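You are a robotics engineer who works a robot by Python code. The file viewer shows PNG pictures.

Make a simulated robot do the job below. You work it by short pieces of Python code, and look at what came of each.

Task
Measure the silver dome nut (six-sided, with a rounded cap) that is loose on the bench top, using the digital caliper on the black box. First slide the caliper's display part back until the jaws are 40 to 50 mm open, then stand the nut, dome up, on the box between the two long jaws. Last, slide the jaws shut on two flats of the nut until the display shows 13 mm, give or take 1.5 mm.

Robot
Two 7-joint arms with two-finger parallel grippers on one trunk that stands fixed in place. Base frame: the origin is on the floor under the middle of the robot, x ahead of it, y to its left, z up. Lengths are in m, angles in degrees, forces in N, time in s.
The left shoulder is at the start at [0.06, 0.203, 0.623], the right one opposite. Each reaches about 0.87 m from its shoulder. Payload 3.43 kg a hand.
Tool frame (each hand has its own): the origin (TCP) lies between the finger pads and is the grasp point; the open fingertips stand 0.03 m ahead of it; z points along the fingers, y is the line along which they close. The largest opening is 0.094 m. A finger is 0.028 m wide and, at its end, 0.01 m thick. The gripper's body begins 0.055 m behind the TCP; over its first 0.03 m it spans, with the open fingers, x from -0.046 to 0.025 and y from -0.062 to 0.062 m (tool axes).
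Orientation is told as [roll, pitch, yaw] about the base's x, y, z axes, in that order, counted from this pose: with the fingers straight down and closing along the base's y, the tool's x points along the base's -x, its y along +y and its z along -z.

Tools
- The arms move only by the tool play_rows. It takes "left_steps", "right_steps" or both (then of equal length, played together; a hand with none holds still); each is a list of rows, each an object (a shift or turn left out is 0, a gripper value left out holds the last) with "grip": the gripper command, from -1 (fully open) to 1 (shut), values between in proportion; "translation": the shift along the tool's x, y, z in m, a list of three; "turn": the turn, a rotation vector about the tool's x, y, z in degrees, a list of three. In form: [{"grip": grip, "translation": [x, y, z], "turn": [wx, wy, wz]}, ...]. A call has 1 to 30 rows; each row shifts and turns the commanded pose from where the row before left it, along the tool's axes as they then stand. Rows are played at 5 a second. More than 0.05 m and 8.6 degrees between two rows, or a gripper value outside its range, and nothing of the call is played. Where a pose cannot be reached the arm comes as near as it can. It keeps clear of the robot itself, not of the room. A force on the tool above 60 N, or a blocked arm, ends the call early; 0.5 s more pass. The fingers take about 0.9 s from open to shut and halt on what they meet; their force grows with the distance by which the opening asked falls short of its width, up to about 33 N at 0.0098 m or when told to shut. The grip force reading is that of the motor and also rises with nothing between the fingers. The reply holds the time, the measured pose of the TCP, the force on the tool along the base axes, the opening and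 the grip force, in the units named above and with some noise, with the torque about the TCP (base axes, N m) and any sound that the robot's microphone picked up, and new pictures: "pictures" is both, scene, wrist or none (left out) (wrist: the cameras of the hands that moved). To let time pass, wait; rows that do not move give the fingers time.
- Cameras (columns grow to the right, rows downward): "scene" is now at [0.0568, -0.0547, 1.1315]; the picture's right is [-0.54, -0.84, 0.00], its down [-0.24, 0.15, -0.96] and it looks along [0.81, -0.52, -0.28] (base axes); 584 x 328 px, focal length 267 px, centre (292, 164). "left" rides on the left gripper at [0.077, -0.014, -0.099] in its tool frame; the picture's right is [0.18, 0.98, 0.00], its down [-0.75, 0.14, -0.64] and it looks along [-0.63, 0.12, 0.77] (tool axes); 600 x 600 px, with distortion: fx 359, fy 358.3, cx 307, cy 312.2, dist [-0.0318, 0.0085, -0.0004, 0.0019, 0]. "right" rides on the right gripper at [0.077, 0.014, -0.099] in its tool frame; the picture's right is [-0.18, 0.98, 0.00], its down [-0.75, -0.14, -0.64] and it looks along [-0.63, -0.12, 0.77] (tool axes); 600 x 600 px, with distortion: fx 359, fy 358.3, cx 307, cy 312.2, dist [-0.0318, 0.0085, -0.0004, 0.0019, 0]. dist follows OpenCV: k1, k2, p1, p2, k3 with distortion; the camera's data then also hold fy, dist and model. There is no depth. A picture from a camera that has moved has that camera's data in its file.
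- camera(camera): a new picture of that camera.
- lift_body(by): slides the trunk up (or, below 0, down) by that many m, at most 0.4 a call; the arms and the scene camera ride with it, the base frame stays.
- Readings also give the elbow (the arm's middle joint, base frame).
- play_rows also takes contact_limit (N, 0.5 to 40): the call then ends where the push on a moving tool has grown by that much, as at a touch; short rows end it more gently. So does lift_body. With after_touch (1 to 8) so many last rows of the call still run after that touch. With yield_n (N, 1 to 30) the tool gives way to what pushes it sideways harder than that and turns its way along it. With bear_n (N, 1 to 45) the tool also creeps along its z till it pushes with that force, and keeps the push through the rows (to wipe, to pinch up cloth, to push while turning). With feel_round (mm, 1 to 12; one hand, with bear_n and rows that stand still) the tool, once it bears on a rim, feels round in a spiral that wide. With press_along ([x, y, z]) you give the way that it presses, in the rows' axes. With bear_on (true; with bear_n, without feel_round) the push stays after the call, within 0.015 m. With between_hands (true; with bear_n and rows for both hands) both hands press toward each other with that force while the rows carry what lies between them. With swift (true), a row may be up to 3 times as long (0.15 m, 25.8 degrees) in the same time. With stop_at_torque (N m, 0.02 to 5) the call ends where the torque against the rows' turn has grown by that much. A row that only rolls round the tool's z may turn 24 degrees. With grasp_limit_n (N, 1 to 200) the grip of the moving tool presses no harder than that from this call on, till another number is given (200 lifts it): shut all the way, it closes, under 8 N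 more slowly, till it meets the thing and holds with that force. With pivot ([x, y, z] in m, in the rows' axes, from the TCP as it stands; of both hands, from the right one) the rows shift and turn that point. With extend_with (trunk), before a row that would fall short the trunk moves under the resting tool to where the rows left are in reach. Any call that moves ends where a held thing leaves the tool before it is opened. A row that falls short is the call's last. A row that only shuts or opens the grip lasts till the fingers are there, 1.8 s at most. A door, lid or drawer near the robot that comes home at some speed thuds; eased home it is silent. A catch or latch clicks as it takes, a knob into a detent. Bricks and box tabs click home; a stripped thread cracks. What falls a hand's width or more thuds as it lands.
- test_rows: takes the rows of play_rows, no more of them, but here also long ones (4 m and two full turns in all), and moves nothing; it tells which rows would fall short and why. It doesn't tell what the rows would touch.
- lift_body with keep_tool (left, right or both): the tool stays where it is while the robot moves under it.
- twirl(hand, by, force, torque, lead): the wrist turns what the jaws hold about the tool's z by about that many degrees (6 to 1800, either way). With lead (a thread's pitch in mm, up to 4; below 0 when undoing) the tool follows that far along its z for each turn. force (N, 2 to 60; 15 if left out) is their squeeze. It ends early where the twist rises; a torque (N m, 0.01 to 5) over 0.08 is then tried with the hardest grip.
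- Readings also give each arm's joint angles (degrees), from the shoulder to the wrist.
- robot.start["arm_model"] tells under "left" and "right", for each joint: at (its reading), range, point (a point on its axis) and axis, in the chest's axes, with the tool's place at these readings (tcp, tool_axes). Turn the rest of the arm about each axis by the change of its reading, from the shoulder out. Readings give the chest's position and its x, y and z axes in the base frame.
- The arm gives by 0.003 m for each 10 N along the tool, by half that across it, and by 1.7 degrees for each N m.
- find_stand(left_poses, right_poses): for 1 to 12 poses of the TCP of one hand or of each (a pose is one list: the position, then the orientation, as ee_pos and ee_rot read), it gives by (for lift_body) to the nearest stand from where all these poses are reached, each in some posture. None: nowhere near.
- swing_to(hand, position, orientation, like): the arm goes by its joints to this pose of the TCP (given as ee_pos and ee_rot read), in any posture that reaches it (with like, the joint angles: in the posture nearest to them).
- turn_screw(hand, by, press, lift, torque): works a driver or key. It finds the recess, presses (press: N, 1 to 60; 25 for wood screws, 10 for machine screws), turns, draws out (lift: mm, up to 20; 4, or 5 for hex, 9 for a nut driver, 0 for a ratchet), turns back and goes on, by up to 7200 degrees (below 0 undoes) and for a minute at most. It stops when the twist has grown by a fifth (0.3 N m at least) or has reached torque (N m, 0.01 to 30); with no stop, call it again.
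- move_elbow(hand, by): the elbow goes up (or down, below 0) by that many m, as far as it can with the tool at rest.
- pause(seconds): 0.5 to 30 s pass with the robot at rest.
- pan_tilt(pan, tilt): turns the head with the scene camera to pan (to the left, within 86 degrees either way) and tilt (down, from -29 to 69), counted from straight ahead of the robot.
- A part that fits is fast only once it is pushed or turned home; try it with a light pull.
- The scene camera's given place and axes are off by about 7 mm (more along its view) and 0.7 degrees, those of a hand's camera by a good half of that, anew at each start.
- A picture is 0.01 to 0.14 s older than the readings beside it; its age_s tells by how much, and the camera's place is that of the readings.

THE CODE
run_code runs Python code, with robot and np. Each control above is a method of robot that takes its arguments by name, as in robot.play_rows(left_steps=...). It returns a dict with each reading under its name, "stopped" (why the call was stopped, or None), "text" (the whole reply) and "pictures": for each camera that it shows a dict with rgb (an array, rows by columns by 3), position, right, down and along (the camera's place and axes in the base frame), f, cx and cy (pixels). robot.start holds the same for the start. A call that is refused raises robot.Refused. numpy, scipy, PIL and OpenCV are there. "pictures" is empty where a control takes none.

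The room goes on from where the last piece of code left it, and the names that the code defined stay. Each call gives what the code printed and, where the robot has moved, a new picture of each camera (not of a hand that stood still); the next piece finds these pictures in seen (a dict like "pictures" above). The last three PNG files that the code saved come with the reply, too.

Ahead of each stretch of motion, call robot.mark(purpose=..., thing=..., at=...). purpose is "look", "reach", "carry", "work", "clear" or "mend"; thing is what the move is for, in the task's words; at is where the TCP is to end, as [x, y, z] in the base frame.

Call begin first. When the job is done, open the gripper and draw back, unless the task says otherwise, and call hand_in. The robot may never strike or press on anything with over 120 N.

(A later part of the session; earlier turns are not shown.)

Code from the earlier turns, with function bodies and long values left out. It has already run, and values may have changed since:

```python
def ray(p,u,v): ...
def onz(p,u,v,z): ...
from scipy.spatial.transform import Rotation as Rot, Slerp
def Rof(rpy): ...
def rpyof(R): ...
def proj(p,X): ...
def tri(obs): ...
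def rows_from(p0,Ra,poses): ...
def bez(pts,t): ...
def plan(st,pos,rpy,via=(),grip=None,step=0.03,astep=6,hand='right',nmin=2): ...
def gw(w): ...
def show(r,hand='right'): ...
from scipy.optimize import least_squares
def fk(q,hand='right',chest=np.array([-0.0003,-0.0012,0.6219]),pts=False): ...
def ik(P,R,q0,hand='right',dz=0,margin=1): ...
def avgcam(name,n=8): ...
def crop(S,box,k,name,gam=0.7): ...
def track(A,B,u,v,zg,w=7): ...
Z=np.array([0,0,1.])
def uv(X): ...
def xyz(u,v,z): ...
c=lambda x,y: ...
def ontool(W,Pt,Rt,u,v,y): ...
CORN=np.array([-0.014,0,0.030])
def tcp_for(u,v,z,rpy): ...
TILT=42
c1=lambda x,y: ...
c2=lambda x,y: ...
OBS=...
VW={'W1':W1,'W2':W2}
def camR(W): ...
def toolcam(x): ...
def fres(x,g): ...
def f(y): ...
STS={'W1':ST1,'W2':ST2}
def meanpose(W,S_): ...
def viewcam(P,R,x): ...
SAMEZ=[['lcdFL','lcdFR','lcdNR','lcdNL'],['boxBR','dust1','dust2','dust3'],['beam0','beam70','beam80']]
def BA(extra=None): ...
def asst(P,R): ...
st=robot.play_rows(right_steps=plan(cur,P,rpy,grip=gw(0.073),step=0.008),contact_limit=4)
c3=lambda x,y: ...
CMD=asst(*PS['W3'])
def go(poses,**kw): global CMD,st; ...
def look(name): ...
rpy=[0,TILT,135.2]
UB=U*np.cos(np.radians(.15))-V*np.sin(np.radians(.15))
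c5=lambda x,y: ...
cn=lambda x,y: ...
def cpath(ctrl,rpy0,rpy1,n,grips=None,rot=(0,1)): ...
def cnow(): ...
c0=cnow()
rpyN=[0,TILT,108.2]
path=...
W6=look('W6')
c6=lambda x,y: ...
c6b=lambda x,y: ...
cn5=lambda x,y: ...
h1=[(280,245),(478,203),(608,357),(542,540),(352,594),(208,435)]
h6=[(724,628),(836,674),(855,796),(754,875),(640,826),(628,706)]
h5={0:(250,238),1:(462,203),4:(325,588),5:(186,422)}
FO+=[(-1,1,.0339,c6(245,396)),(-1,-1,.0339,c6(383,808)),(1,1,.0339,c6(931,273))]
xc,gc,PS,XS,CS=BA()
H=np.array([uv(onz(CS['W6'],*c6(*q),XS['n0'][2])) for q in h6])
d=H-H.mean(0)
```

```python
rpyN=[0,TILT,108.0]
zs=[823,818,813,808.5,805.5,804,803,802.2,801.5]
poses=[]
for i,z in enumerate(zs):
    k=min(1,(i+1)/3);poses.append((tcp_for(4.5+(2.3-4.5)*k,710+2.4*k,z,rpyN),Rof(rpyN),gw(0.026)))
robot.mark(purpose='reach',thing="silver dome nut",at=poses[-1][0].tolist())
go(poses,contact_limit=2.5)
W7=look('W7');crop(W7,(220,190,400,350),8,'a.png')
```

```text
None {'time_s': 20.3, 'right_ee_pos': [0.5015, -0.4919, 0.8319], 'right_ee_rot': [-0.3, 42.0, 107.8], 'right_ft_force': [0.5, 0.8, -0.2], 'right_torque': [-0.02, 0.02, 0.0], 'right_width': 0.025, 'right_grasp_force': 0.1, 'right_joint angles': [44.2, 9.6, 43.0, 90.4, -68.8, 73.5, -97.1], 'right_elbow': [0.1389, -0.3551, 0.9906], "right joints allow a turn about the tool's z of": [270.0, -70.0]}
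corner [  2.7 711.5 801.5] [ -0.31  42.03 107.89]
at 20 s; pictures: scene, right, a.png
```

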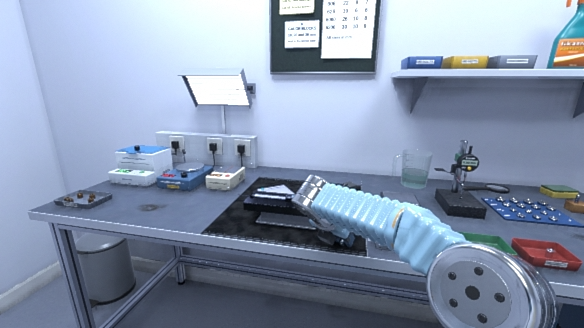

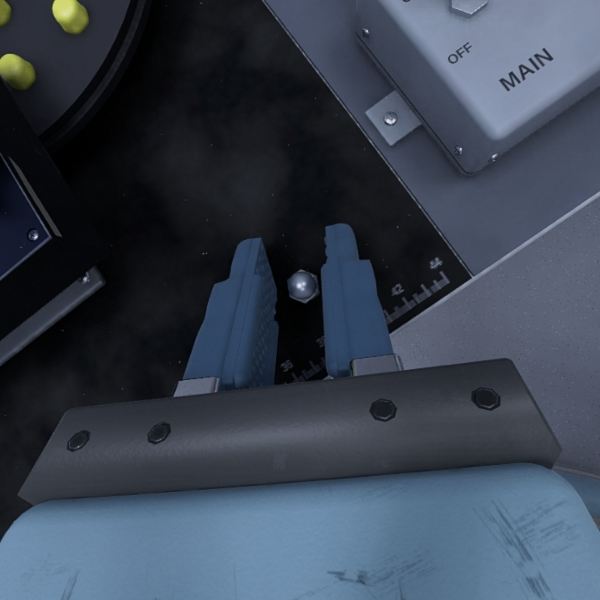

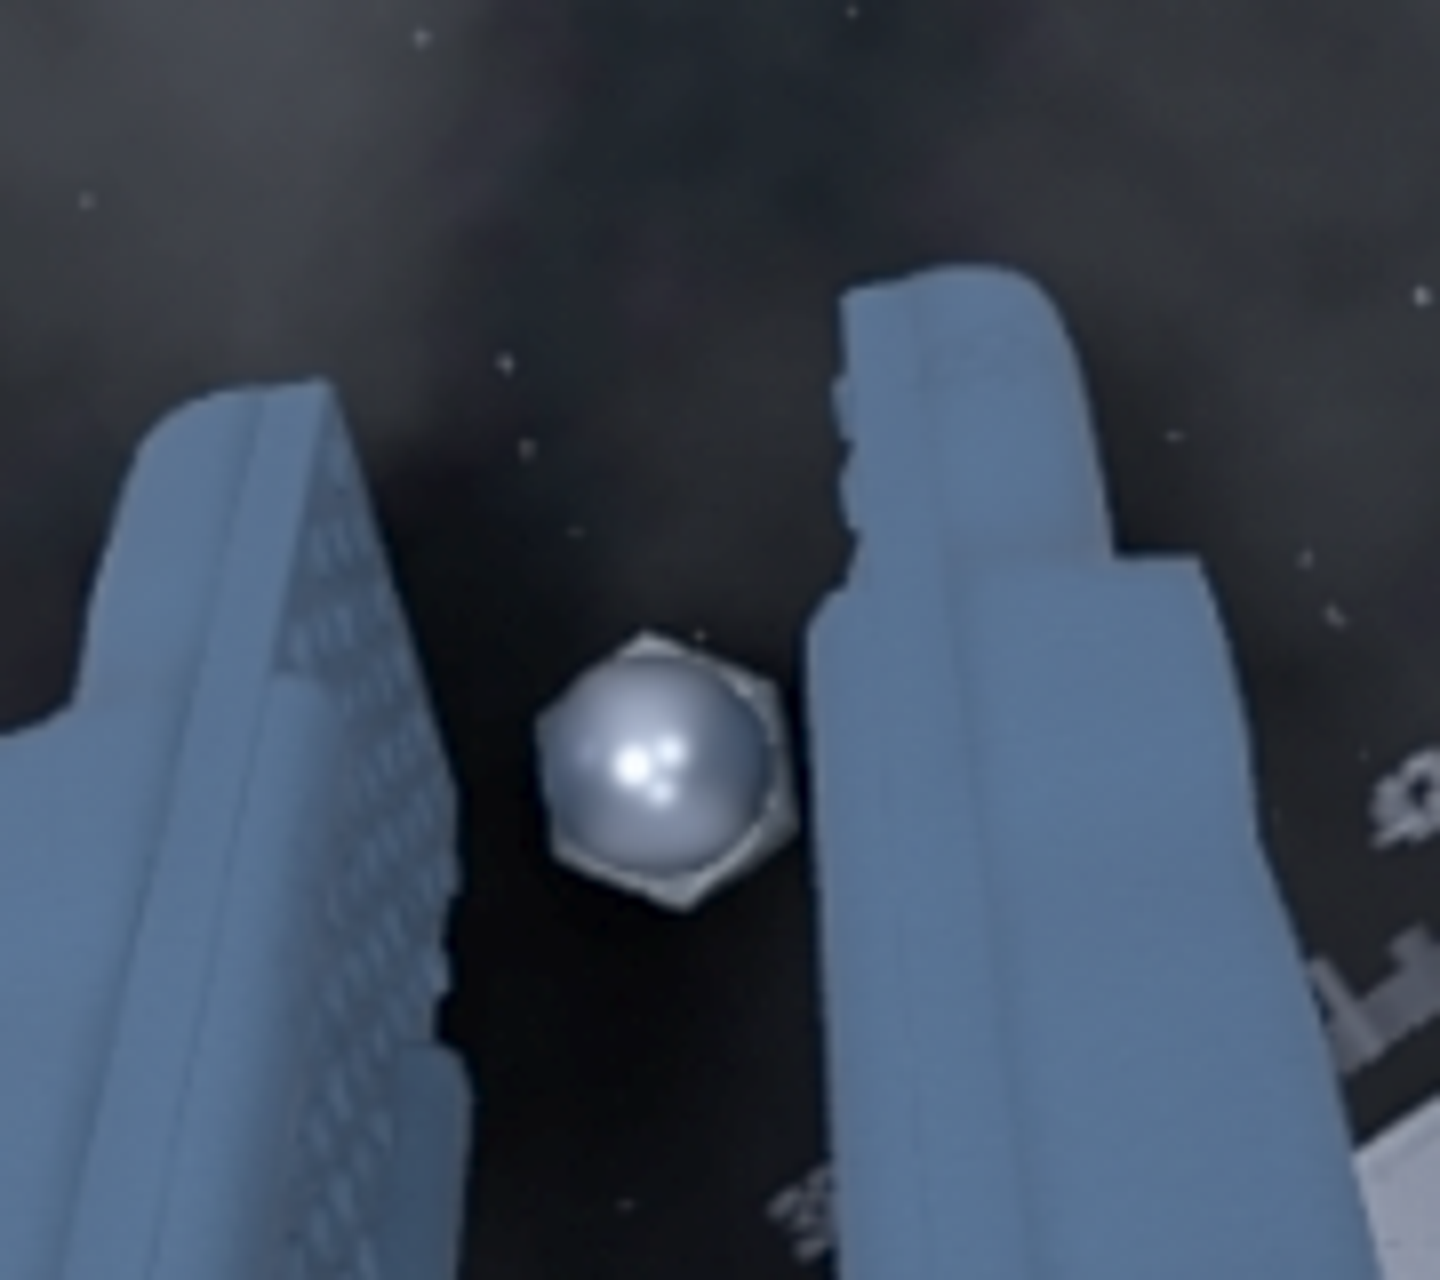

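```python
VW['W7']=W7;STS['W7']=st
h7=[(647,630),(778,686),(800,824),(686,914),(553,855),(533,718)]
for i in range(6): OBS['n%d'%i].append(('W7',c6(*h7[i-1])))
OBS['tabscrew'].append(('W7',(390.5,118.3)));OBS['screwFR'].append(('W7',(33,235)))
FO+=[(-1,1,.025,c6(329,378)),(-1,-1,.025,c6(461,795)),(1,1,.025,c6(841,289))]
xc,gc,PS,XS,CS=BA()
for k in ('lcdFL','boxBR','boxFR','fixtip','beam0','tabscrew'): print(k,uv(XS[k]))
print('corner now',uv(PS['W7'][0]+PS['W7'][1]@CORN),rpyof(PS['W7'][1]),'cmd',cnow())
H=np.array([uv(XS['n%d'%i]) for i in range(6)]);d=H-H.mean(0);print(H.mean(0),np.degrees(np.arctan2(d[:,1],d[:,0]))%60,np.hypot(d[:,0],d[:,1]))
```

```text
cost 54.957067502073286 160 [ 3.16  4.24 -1.29 -0.44  0.13 -0.22] [13.74 30.3   0.57] [[-0.29 -0.71 -0.1  -0.08  0.   -0.12]
 [-0.23  1.1  -0.04  0.05  0.01  0.04]
 [ 0.47  0.08 -0.2  -0.03 -0.    0.04]
 [-0.01  0.15  0.16  0.02  0.03  0.01]
 [ 0.1  -0.15  0.33  0.01 -0.05 -0.04]
 [-0.02 -0.32 -0.15  0.05 -0.    0.01]]
lcdFL [121.  804.8 886.8]
boxBR [ 50.4 850.9 870.6]
boxFR [ 50.1 755.6 870.7]
fixtip [ 67.  839.2 875.9]
beam0 [ 73.4 796.  878.6]
tabscrew [-70.9 751.1 802.2]
corner now [  2.5 711.7 801.4] [ -0.33632846  41.98932005 107.87840051] cmd [  2.3 712.4 801.5]
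[  2.93333333 712.         805.01666667] [57.11876033 56.7829048  57.77843287 56.11006429 56.67254782 58.54364137] [7.85903585 7.84120172 7.73915011 7.95075119 7.94550886 7.86920863]
at 20 s; pictures: none, as the robot has not moved
```

```python
P=tcp_for(2.6,712.6,801.0,rpyN)
robot.mark(purpose='reach',thing="silver dome nut",at=P.tolist())
go([(P,Rof(rpyN),gw(0.020)),(P,Rof(rpyN),1)],grasp_limit_n=12)
W8=look('W8');crop(W8,(220,190,400,350),8,'a.png')
```

```text
None {'time_s': 21.9, 'right_ee_pos': [0.5017, -0.4917, 0.8314], 'right_ee_rot': [0.1, 42.1, 108.1], 'right_ft_force': [0.0, -0.4, 2.0], 'right_torque': [-0.06, -0.02, -0.01], 'right_width': 0.0123, 'right_grasp_force': 9.8, 'right_joint angles': [43.9, 9.9, 42.9, 90.2, -69.1, 74.0, -97.0], 'right_elbow': [0.1366, -0.3553, 0.9928], "right joints allow a turn about the tool's z of": [270.0, -70.0]}
corner [  1.9 711.2 801.6] [  0.15  42.07 108.11]
at 22 s; pictures: scene, right, a.png
```

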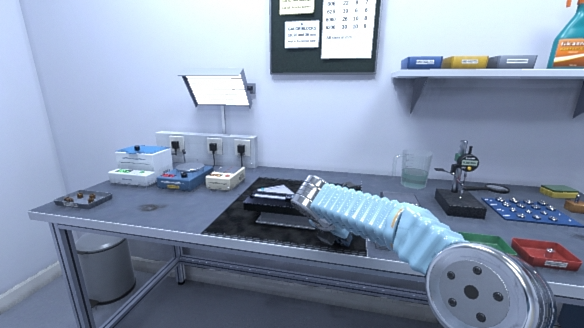

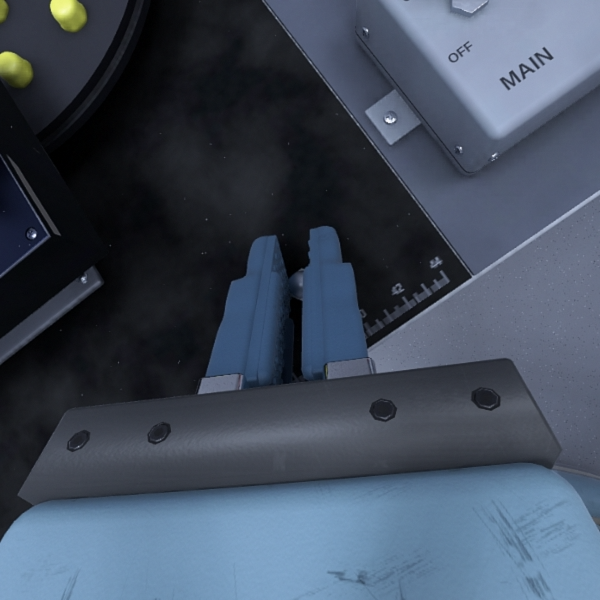

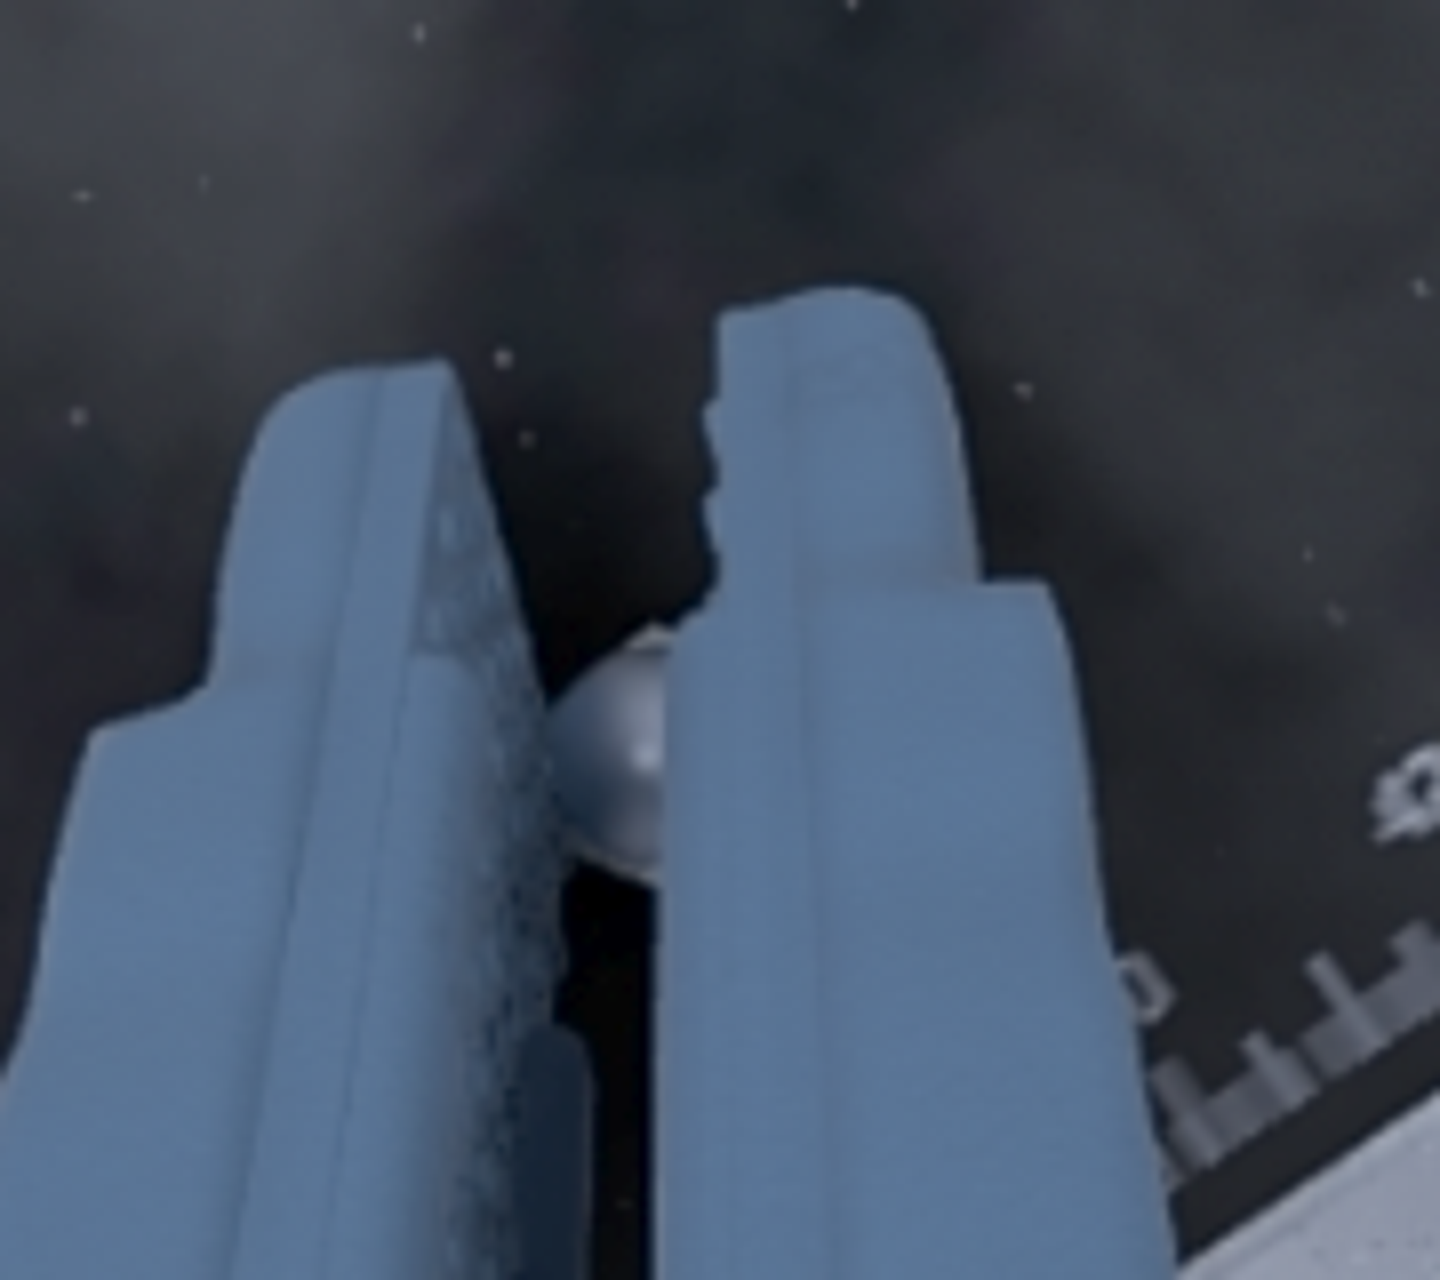

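```python
tc=toolcam(xc)
def onx(u,v,x):
    d=ray(tc,u,v);o=tc['position'];return ((o+d*(x-o[0])/d[0])*1000).round(1)
for q in [(720,310),(930,320),(982,580),(1050,585),(1112,950),(1178,1270),(448,358),(208,685),(90,735),(28,1020)]: print(q,onx(*c6(*q),0.0137),onx(*c6(*q),0.012))
for nm,q,z in [('fix root',c5(1152,490),.8786),('fix tip',c5(1114,235),.878),('mov root',c5(692,480),.878),('mov tip',c5(660,245),.876),('disp R',c5(700,520),.886),('beam far',c5(1000,512),.8786)]: print(nm,uv(onz(CS['W5'],*q,z)))
c0=cnow();rpy=[0,TILT,135.2]
path=cpath([c0,c0+[0,0,70],(5,712,935),(88,790,915),(90.5,823,893)],rpyN,rpy,16,rot=(.15,.85))
for P_,R_,g in path: print(uv(P_+R_@CORN),rpyof(R_).round(0))
print(robot.test_rows(right_steps=rows_from(CMD['right_ee_pos'],Rof(CMD['right_ee_rot']),path))['text'])
```

```text
(720, 310) [13.7  7.  30.7] [12.   6.7 34.1]
(930, 320) [13.7 17.3 26.1] [12.  17.2 29.3]
(982, 580) [13.7 18.   2.6] [12.  18.   5.2]
(1050, 585) [13.7 20.8  1.4] [12.  20.9  4. ]
(1112, 950) [ 13.7  20.8 -22.4] [ 12.   20.9 -20.4]
(1178, 1270) [ 13.7  21.1 -38.1] [ 12.   21.2 -36.5]
(448, 358) [13.7 -7.  30.5] [12.  -7.6 33.8]
(208, 685) [ 13.7 -15.9   3.7] [ 12.  -16.8   6.4]
(90, 735) [ 13.7 -20.9   1.2] [ 12.  -21.9   3.8]
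(28, 1020) [ 13.7 -20.2 -17.7] [ 12.  -21.2 -15.6]
fix root [ 67.3 804.9 878.6]
fix tip [ 66.7 833.4 878. ]
mov root [115.5 814.  878. ]
mov tip [115.1 841.9 876. ]
disp R [116. 808. 886.]
beam far [ 83.3 805.  878.6]
[  2.6 712.6 807. ] [ -0.  42. 108.]
[  2.7 712.6 816.2] [ -0.  42. 108.]
[  3.  712.9 828.1] [ -0.  42. 108.]
[  4.  713.6 842.4] [  0.  42. 109.]
[  6.1 715.4 858.2] [ -0.  42. 112.]
[ 10.4 719.2 874.7] [ -0.  42. 115.]
[ 17.8 726.2 890. ] [  0.  42. 118.]
[ 28.4 736.6 901.5] [  0.  42. 122.]
[ 40.5 749.3 908.2] [  0.  42. 125.]
[ 52.7 762.9 910.7] [  0.  42. 128.]
[ 63.9 776.3 910.3] [  0.  42. 131.]
[ 73.6 788.9 907.9] [  0.  42. 134.]
[ 81.3 800.4 904.3] [  0.  42. 135.]
[ 86.6 810.3 900.1] [  0.  42. 135.]
[ 89.6 818.  896.1] [  0.  42. 135.]
[ 90.5 823.  893. ] [  0.  42. 135.]
every row is in reach
at 22 s; pictures: scene
```

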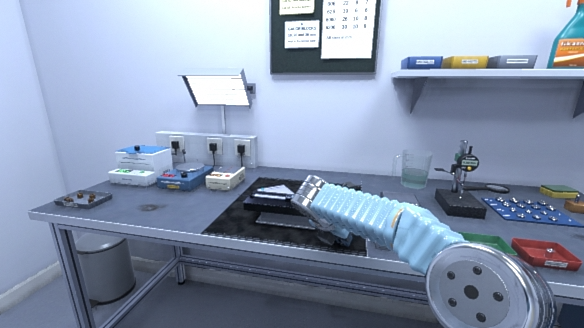

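```python
robot.mark(purpose='carry',thing="silver dome nut",at=path[-1][0].tolist())
go(path)
W9=look('W9');crop(W9,(110,170,410,390),5,'a.png')
Pm,Rm=meanpose(W9,st);C9=viewcam(Pm,Rm,xc)
for k in ('screwBR','boxBR','fixtip','fixout','beamendN'): print(k,((proj(C9,XS[k])[0]+.5-[110,170])*5).round())
for k in ('lcdFL','lcdFR','lcdNR','lcdNL'): print(k,((proj(C9,XS[k]+UB*.0405)[0]+.5-[110,170])*5).round())
```

```text
None {'time_s': 25.5, 'right_ee_pos': [0.64, -0.5106, 0.9238], 'right_ee_rot': [0.2, 41.9, 135.2], 'right_ft_force': [0.7, -0.4, -0.8], 'right_torque': [-0.01, 0.0, -0.03], 'right_width': 0.0122, 'right_grasp_force': 10.0, 'right_joint angles': [24.7, 35.0, 46.9, 35.9, -75.0, 81.2, -145.0], 'right_elbow': [0.2655, -0.3595, 0.9265], "right joints allow a turn about the tool's z of": [320.0, -20.0]}
corner [ 91.2 823.6 892.8] [  0.14  41.91 135.24]
screwBR [1331.  328.]
boxBR [1370.  279.]
fixtip [1222.  409.]
fixout [1282.  390.]
beamendN [1447.  881.]
lcdFL [306. 885.]
lcdFR [716. 831.]
lcdNR [737. 980.]
lcdNL [ 323. 1031.]
at 26 s; pictures: scene, right, a.png
```

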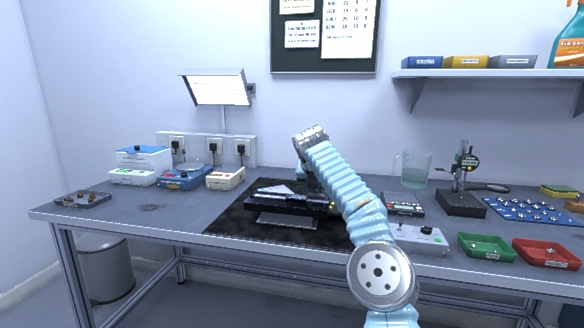

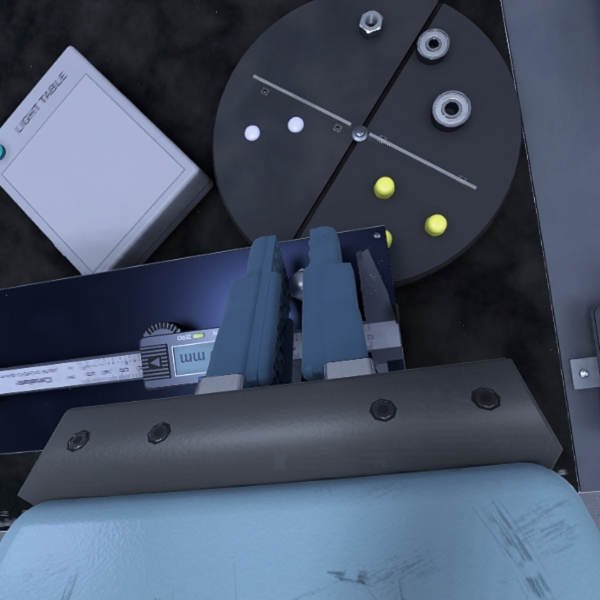

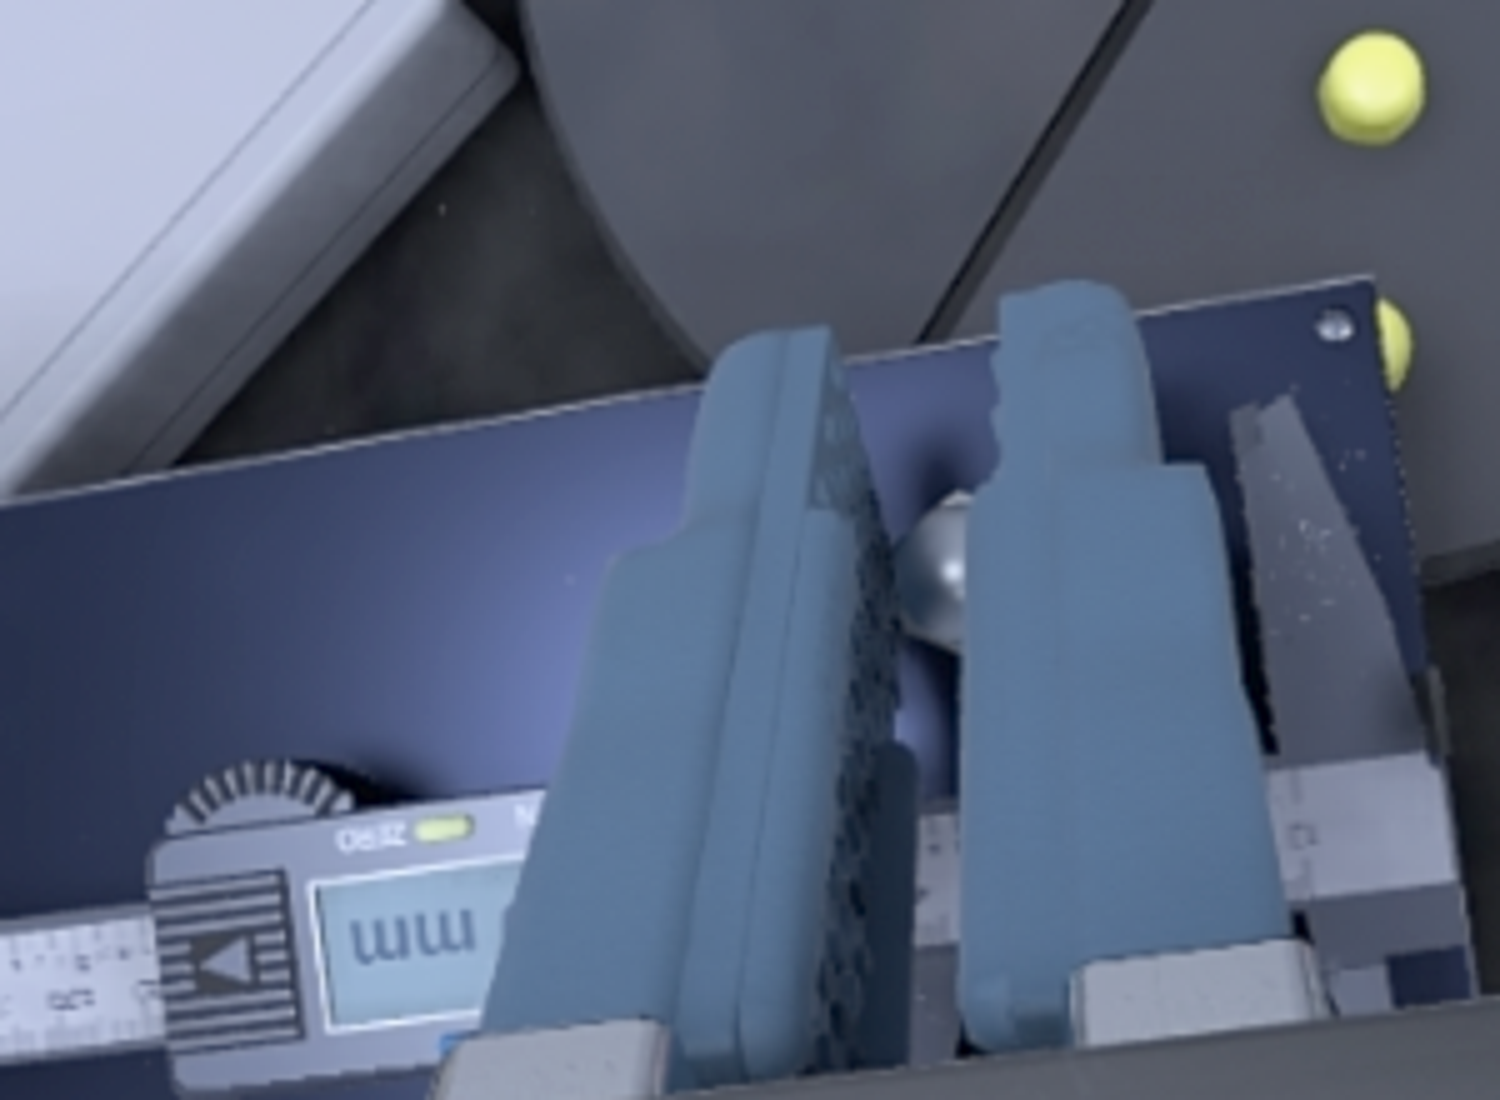

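```python
zs=[888,883,878.5,875.5,874,873,872.3,871.7,871.1,870.5]
poses=[(tcp_for(90.1,823,z,rpy),Rof(rpy),None) for z in zs]
robot.mark(purpose='carry',thing="silver dome nut",at=poses[-2][0].tolist())
go(poses,contact_limit=2.0)
W10=look('W10');crop(W10,(110,170,410,390),5,'a.png')
```

```text
stopped in row 10 (right hand): the force on the tool changed by as much as was asked; the commanded pose now lies on the row's line, as far along as the tool got {'time_s': 28.1, 'right_ee_pos': [0.6386, -0.5107, 0.9036], 'right_ee_rot': [0.2, 41.9, 135.2], 'right_ft_force': [-0.7, -0.9, -0.5], 'right_torque': [0.0, -0.03, 0.0], 'right_width': 0.0122, 'right_grasp_force': 10.3, 'right_joint angles': [29.6, 32.4, 47.2, 45.1, -73.0, 77.3, -140.3], 'right_elbow': [0.2549, -0.373, 0.9275], "right joints allow a turn about the tool's z of": [310.0, -30.0]}
corner [ 89.7 822.4 873.1] [  0.19  41.89 135.27]
at 28 s; pictures: scene, right, a.png
```

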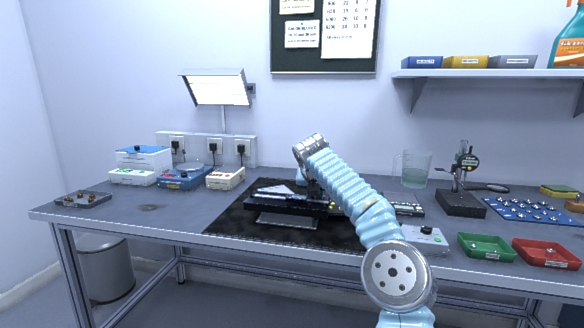

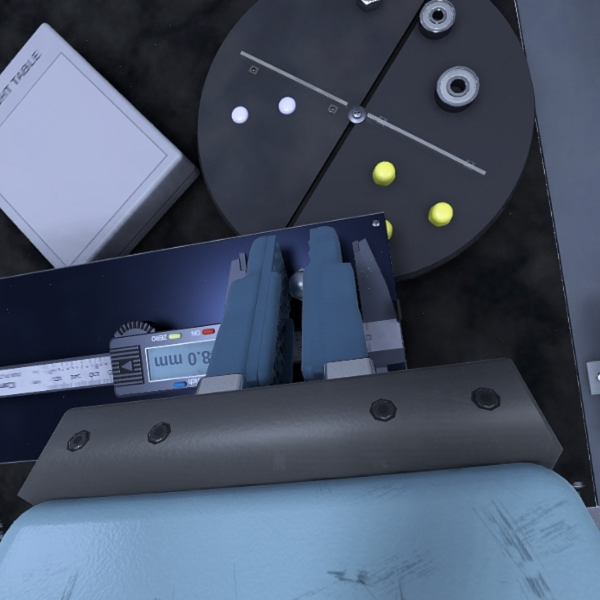

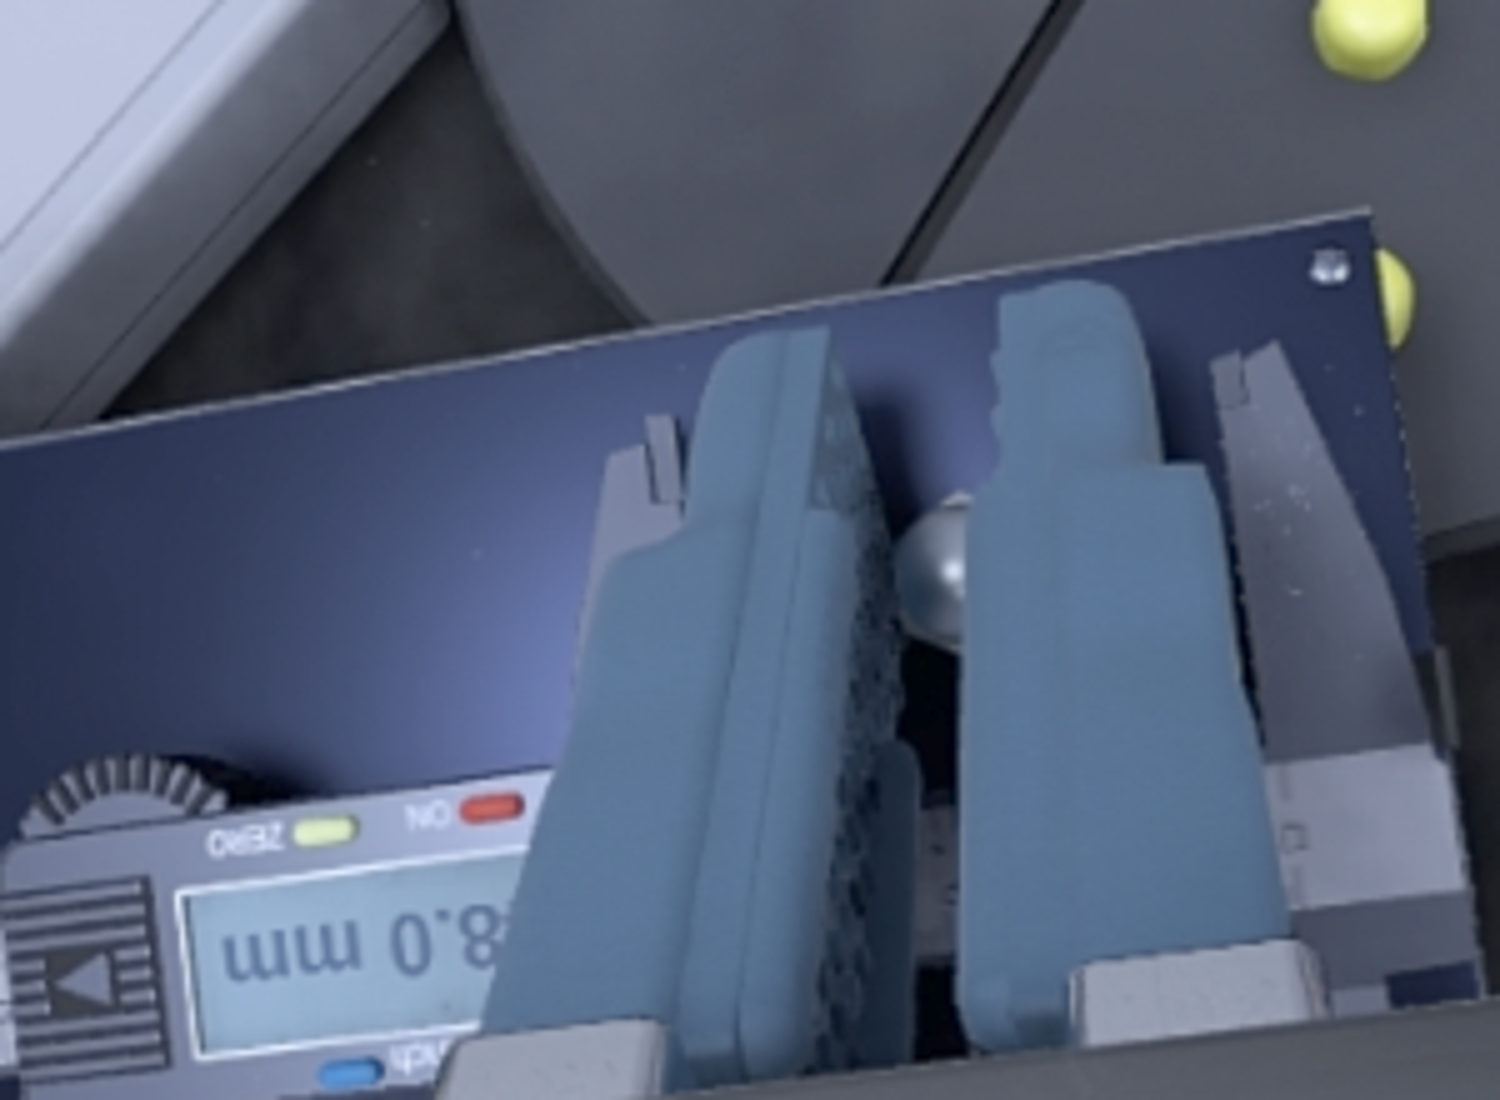

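```python
c10=lambda x,y:(110+x/5-.5,170+y/5-.5)
def locate(W,S_,obs):
    Pm,Rm=meanpose(W,S_)
    def pose(d): return Pm+d[:3]/1000,Rot.from_rotvec(np.radians(d[3:])).as_matrix()@Rm
    def f(d):
        C=viewcam(*pose(d),xc)
        return np.r_[np.concatenate([(proj(C,X)[0]-q)/0.4 for X,q in obs]),d/[1,1,1,.12,.12,.12]]
    r=least_squares(f,np.zeros(6));P_,R_=pose(r.x);print('located',uv(P_+R_@CORN),rpyof(R_).round(2),r.cost)
    return P_,R_
sh=UB*.0405
P10,R10=locate(W10,st,[(XS['screwBR'],c10(1330,267)),(XS['boxBR'],c10(1370,210)),(XS['fixtip'],c10(1210,360)),(XS['fixout'],c10(1277,339)),(XS['beamendN'],c10(1466,889)),(XS['lcdFL']+sh,c10(181,895)),(XS['lcdNL']+sh,c10(198,1059)),(XS['red']+sh,c10(491,808)),(XS['yel']+sh,c10(325,830)),(XS['blue']+sh,c10(350,1074)),(XS['movtip']+sh,c10(674,414)),(XS['movtip2']+sh,c10(607,455))])
```

```text
located [ 90.  822.7 873. ] [  0.2   41.91 135.19] 10.052504961152776
at 28 s; pictures: none, as the robot has not moved
```

```python
CMD=asst(tcp_for(90.1,822.8,872.8,rpy),Rof(rpy))
robot.mark(purpose='clear',thing="silver dome nut",at=tcp_for(90.3,822.8,894,rpy).tolist())
go([(tcp_for(90.3,822.8,872.6,rpy),Rof(rpy),gw(0.0185))]+[(tcp_for(90.3,822.8,872.6,rpy),Rof(rpy),gw(0.0185))])
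W11=look('W11');crop(W11,(220,190,400,350),8,'a.png')
assert st['right_width']>0.016
up=[(tcp_for(90.3,822.8-dv,z,rpy),Rof(rpy),None) for dv,z in ((0,877),(0.3,884),(1.5,892))]
over=[(tcp_for(u,v,z,rpy),Rof(rpy),gw(w)) for u,v,z,w in ((95,817,899,.028),(107,811,902,.042),(122,805,902,.056),(136,800.5,901,.068),(145,798,899,.074),(148,797.5,896,.074))]
robot.mark(purpose='reach',thing="caliper's display part",at=over[-1][0].tolist())
go(up+over)
W12=look('W12');crop(W12,(200,120,560,390),4,'b.png')
```

```text
None {'time_s': 28.8, 'right_ee_pos': [0.6368, -0.5104, 0.9037], 'right_ee_rot': [0.2, 41.9, 135.2], 'right_ft_force': [0.0, -0.6, -0.5], 'right_torque': [0.01, 0.0, 0.0], 'right_width': 0.0182, 'right_grasp_force': 0.0, 'right_joint angles': [29.7, 32.2, 47.2, 45.3, -73.0, 77.4, -140.2], 'right_elbow': [0.2498, -0.3697, 0.9296], "right joints allow a turn about the tool's z of": [310.0, -30.0]}
corner [ 89.1 821.3 873.2] [  0.2   41.85 135.27]
None {'time_s': 31.1, 'right_ee_pos': [0.6621, -0.4538, 0.9269], 'right_ee_rot': [-0.1, 41.9, 135.2], 'right_ft_force': [0.1, -0.3, -0.1], 'right_torque': [-0.01, 0.01, 0.0], 'right_width': 0.0739, 'right_grasp_force': 0.1, 'right_joint angles': [16.1, 37.1, 43.3, 34.6, -77.0, 83.7, -140.4], 'right_elbow': [0.287, -0.328, 0.9239], "right joints allow a turn about the tool's z of": [310.0, -30.0]}
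corner [147.1 798.1 895.9] [-6.0000e-02  4.1880e+01  1.3523e+02]
at 31 s; pictures: scene, right, a.png, b.png
```

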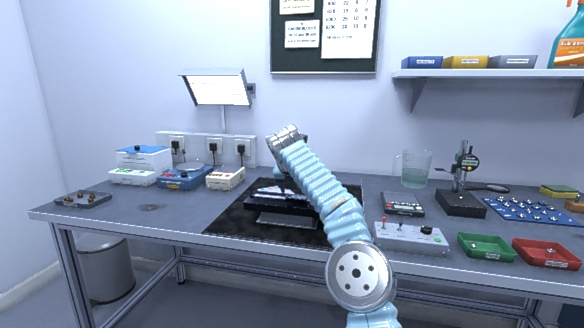

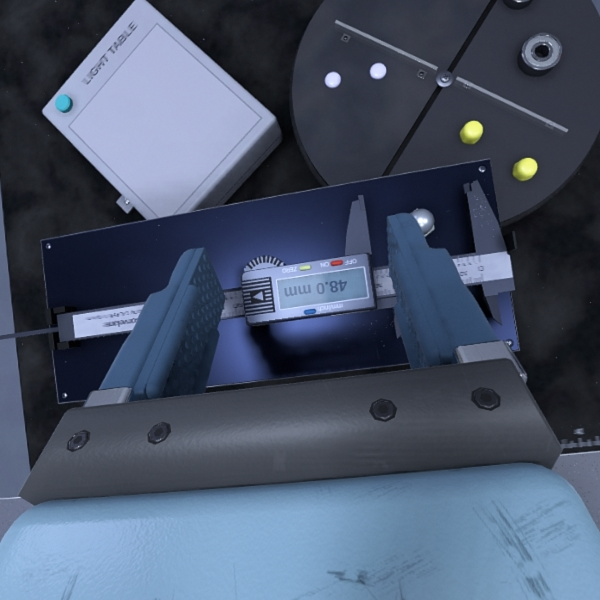

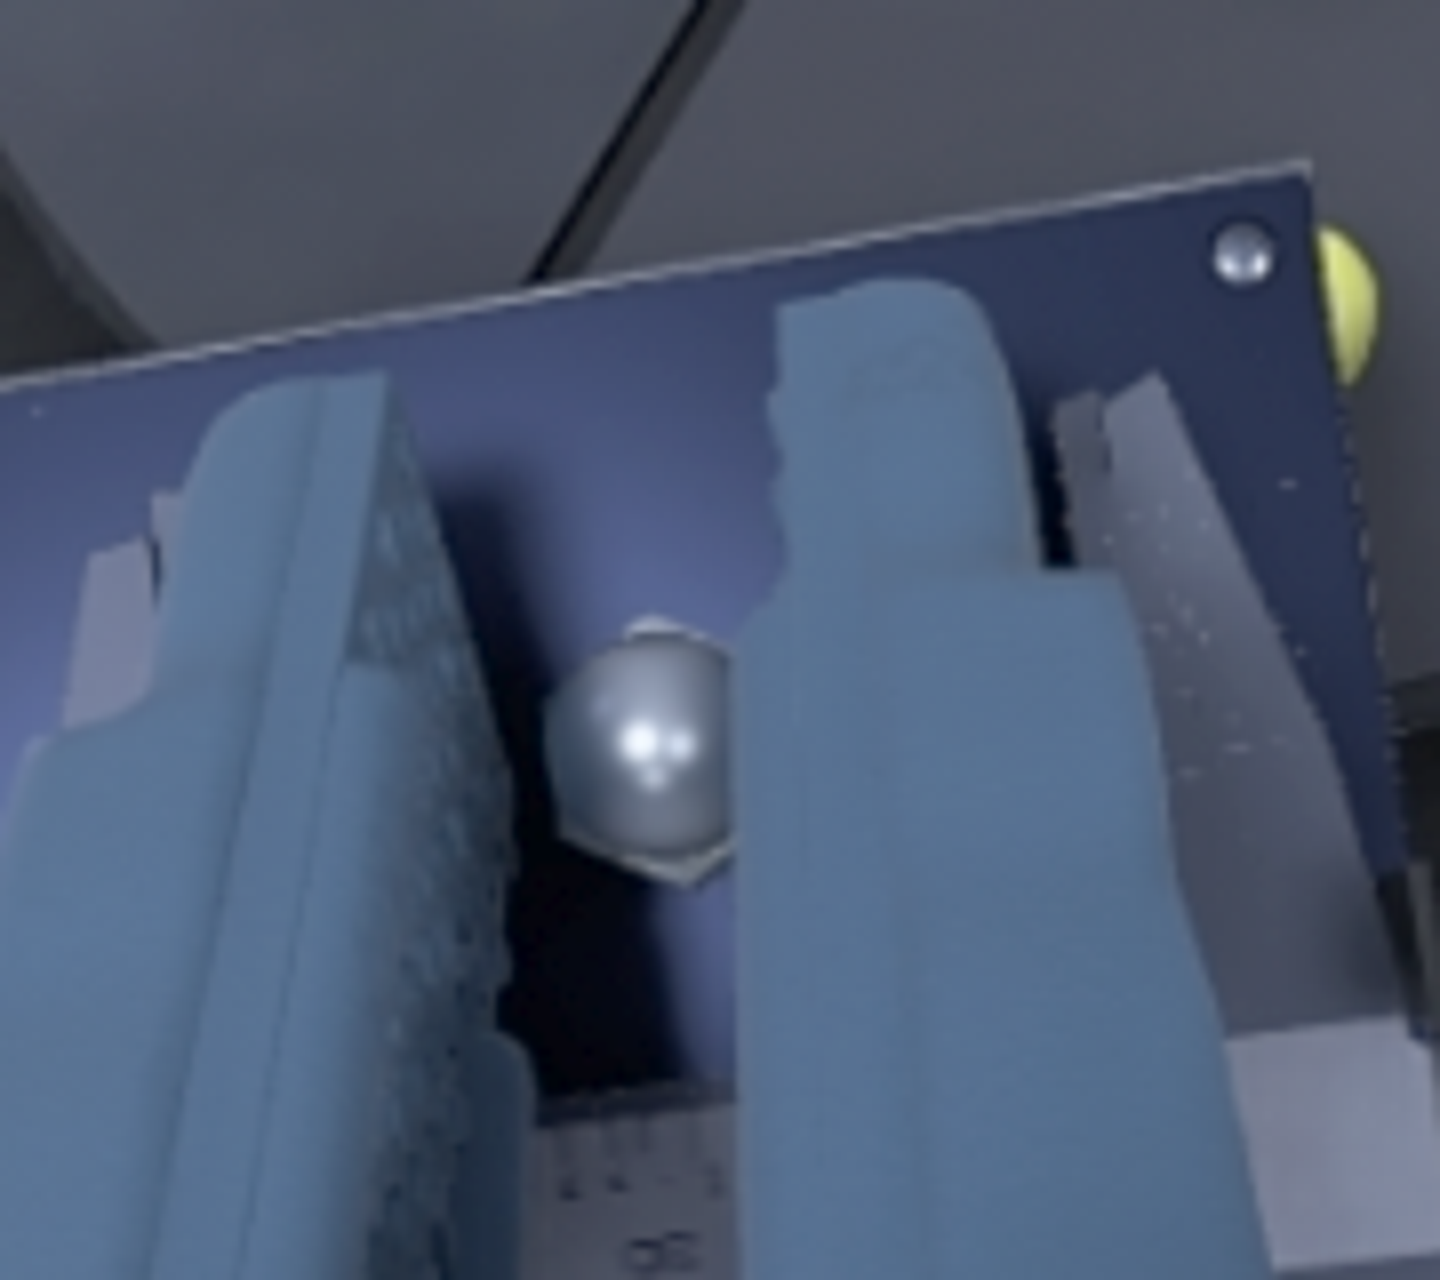

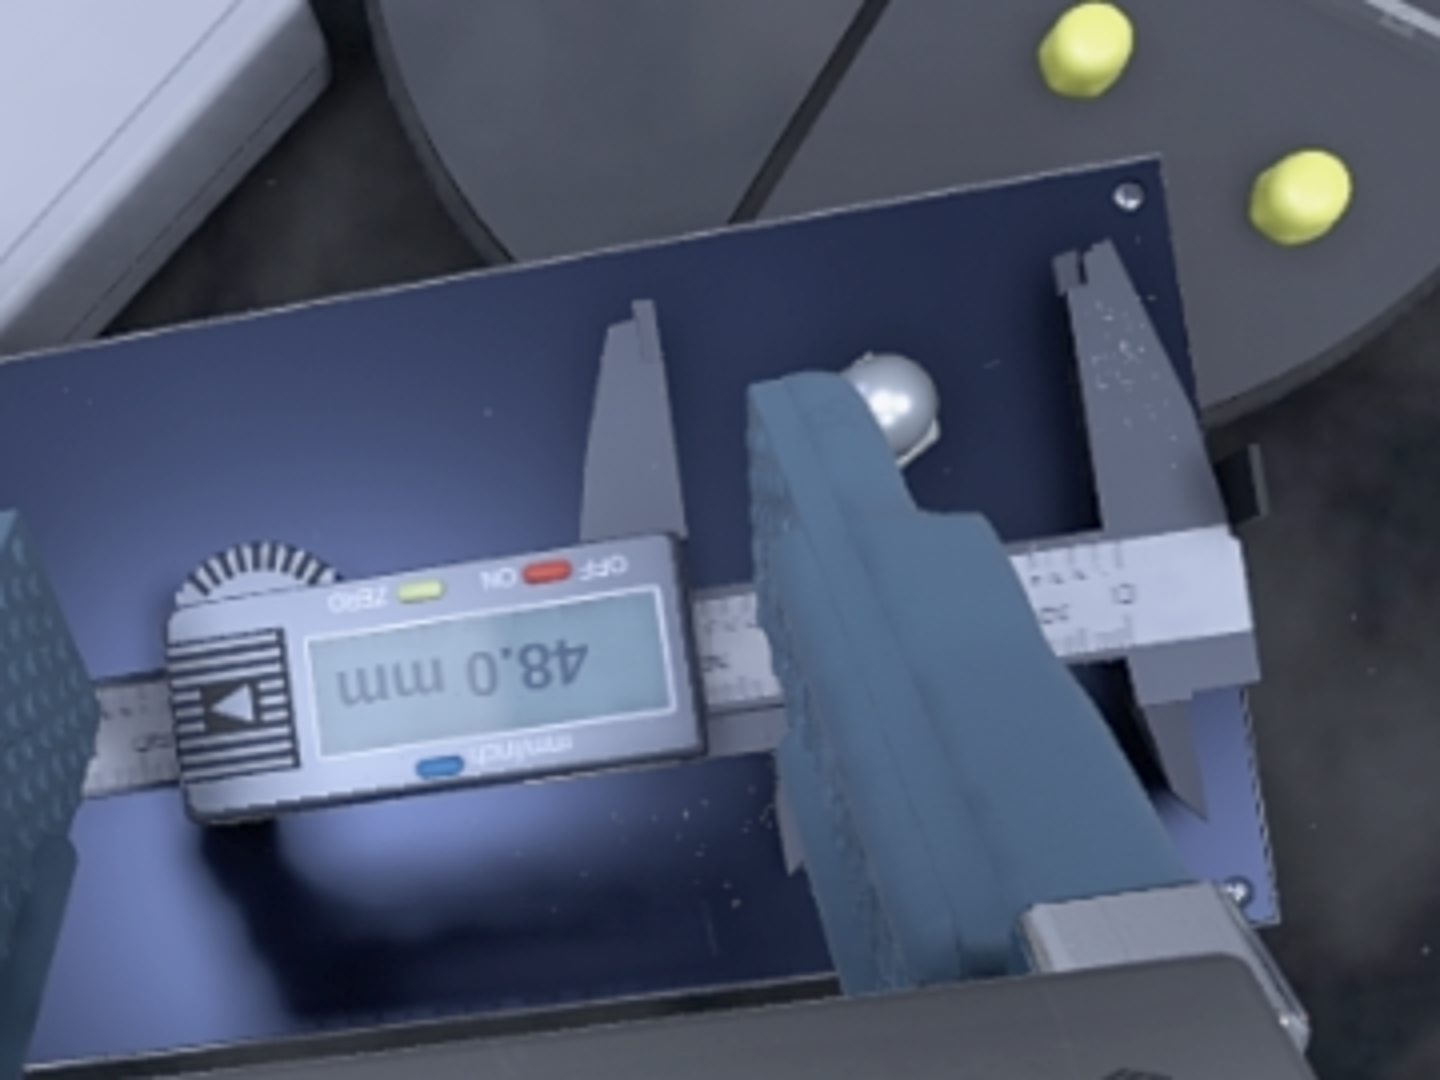

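```python
P12,R12=locate(W12,st,[(XS['screwBR'],c5(1129,195)),(XS['boxBR'],c5(1161,155)),(XS['fixtip'],c5(1052,257)),(XS['beamendN'],c5(1252,628)),(XS['lcdFL']+sh,c5(307,638)),(XS['lcdFR']+sh,c5(657,586)),(XS['lcdNR']+sh,c5(672,709)),(XS['lcdNL']+sh,c5(322,761)),(XS['red']+sh,c5(546,571)),(XS['yel']+sh,c5(421,591)),(XS['blue']+sh,c5(440,766)),(XS['movtip']+sh,c5(654,299))])
off=uv(P12+R12@CORN)-cnow();print(off)
tgt=np.array([148.2,797.3,881.6])-off*[1,0.5,0]
poses=[(tcp_for(tgt[0],tgt[1],z,rpy),Rof(rpy),None) for z in (891,886.5,883.3,tgt[2])]
robot.mark(purpose='reach',thing="caliper's display part",at=poses[-1][0].tolist())
go(poses,contact_limit=4)
if st['stopped'] is None:
    go([(poses[-1][0],Rof(rpy),1)],grasp_limit_n=12)
W13=look('W13');crop(W13,(200,120,560,390),4,'b.png')
```

```text
located [147.2 798.4 895.1] [ -0.16  41.9  135.05] 8.210190229369589
[-0.8  0.9 -0.9]
None {'time_s': 32.2, 'right_ee_pos': [0.6617, -0.4516, 0.9125], 'right_ee_rot': [-0.1, 41.9, 135.2], 'right_ft_force': [0.6, -0.4, -0.7], 'right_torque': [0.0, 0.0, 0.03], 'right_width': 0.0739, 'right_grasp_force': 0.1, 'right_joint angles': [19.0, 35.3, 43.5, 41.1, -75.9, 81.4, -136.7], 'right_elbow': [0.2764, -0.3375, 0.9247], "right joints allow a turn about the tool's z of": [310.0, -30.0]}
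None {'time_s': 33.7, 'right_ee_pos': [0.6618, -0.4515, 0.9126], 'right_ee_rot': [-0.1, 41.9, 135.2], 'right_ft_force': [-0.5, -0.6, 2.0], 'right_mean force': [-0.23, 0.04, -0.02], 'right_torque': [-0.06, 0.02, 0.02], 'right_width': 0.0627, 'right_grasp_force': 9.6, 'right_joint angles': [18.9, 35.4, 43.4, 41.0, -75.8, 81.4, -136.7], 'right_elbow': [0.2761, -0.3373, 0.9251], "right joints allow a turn about the tool's z of": [310.0, -30.0]}
corner [149.2 797.4 882.1] [ -0.14  41.93 135.17]
at 34 s; pictures: scene, right, b.png
```

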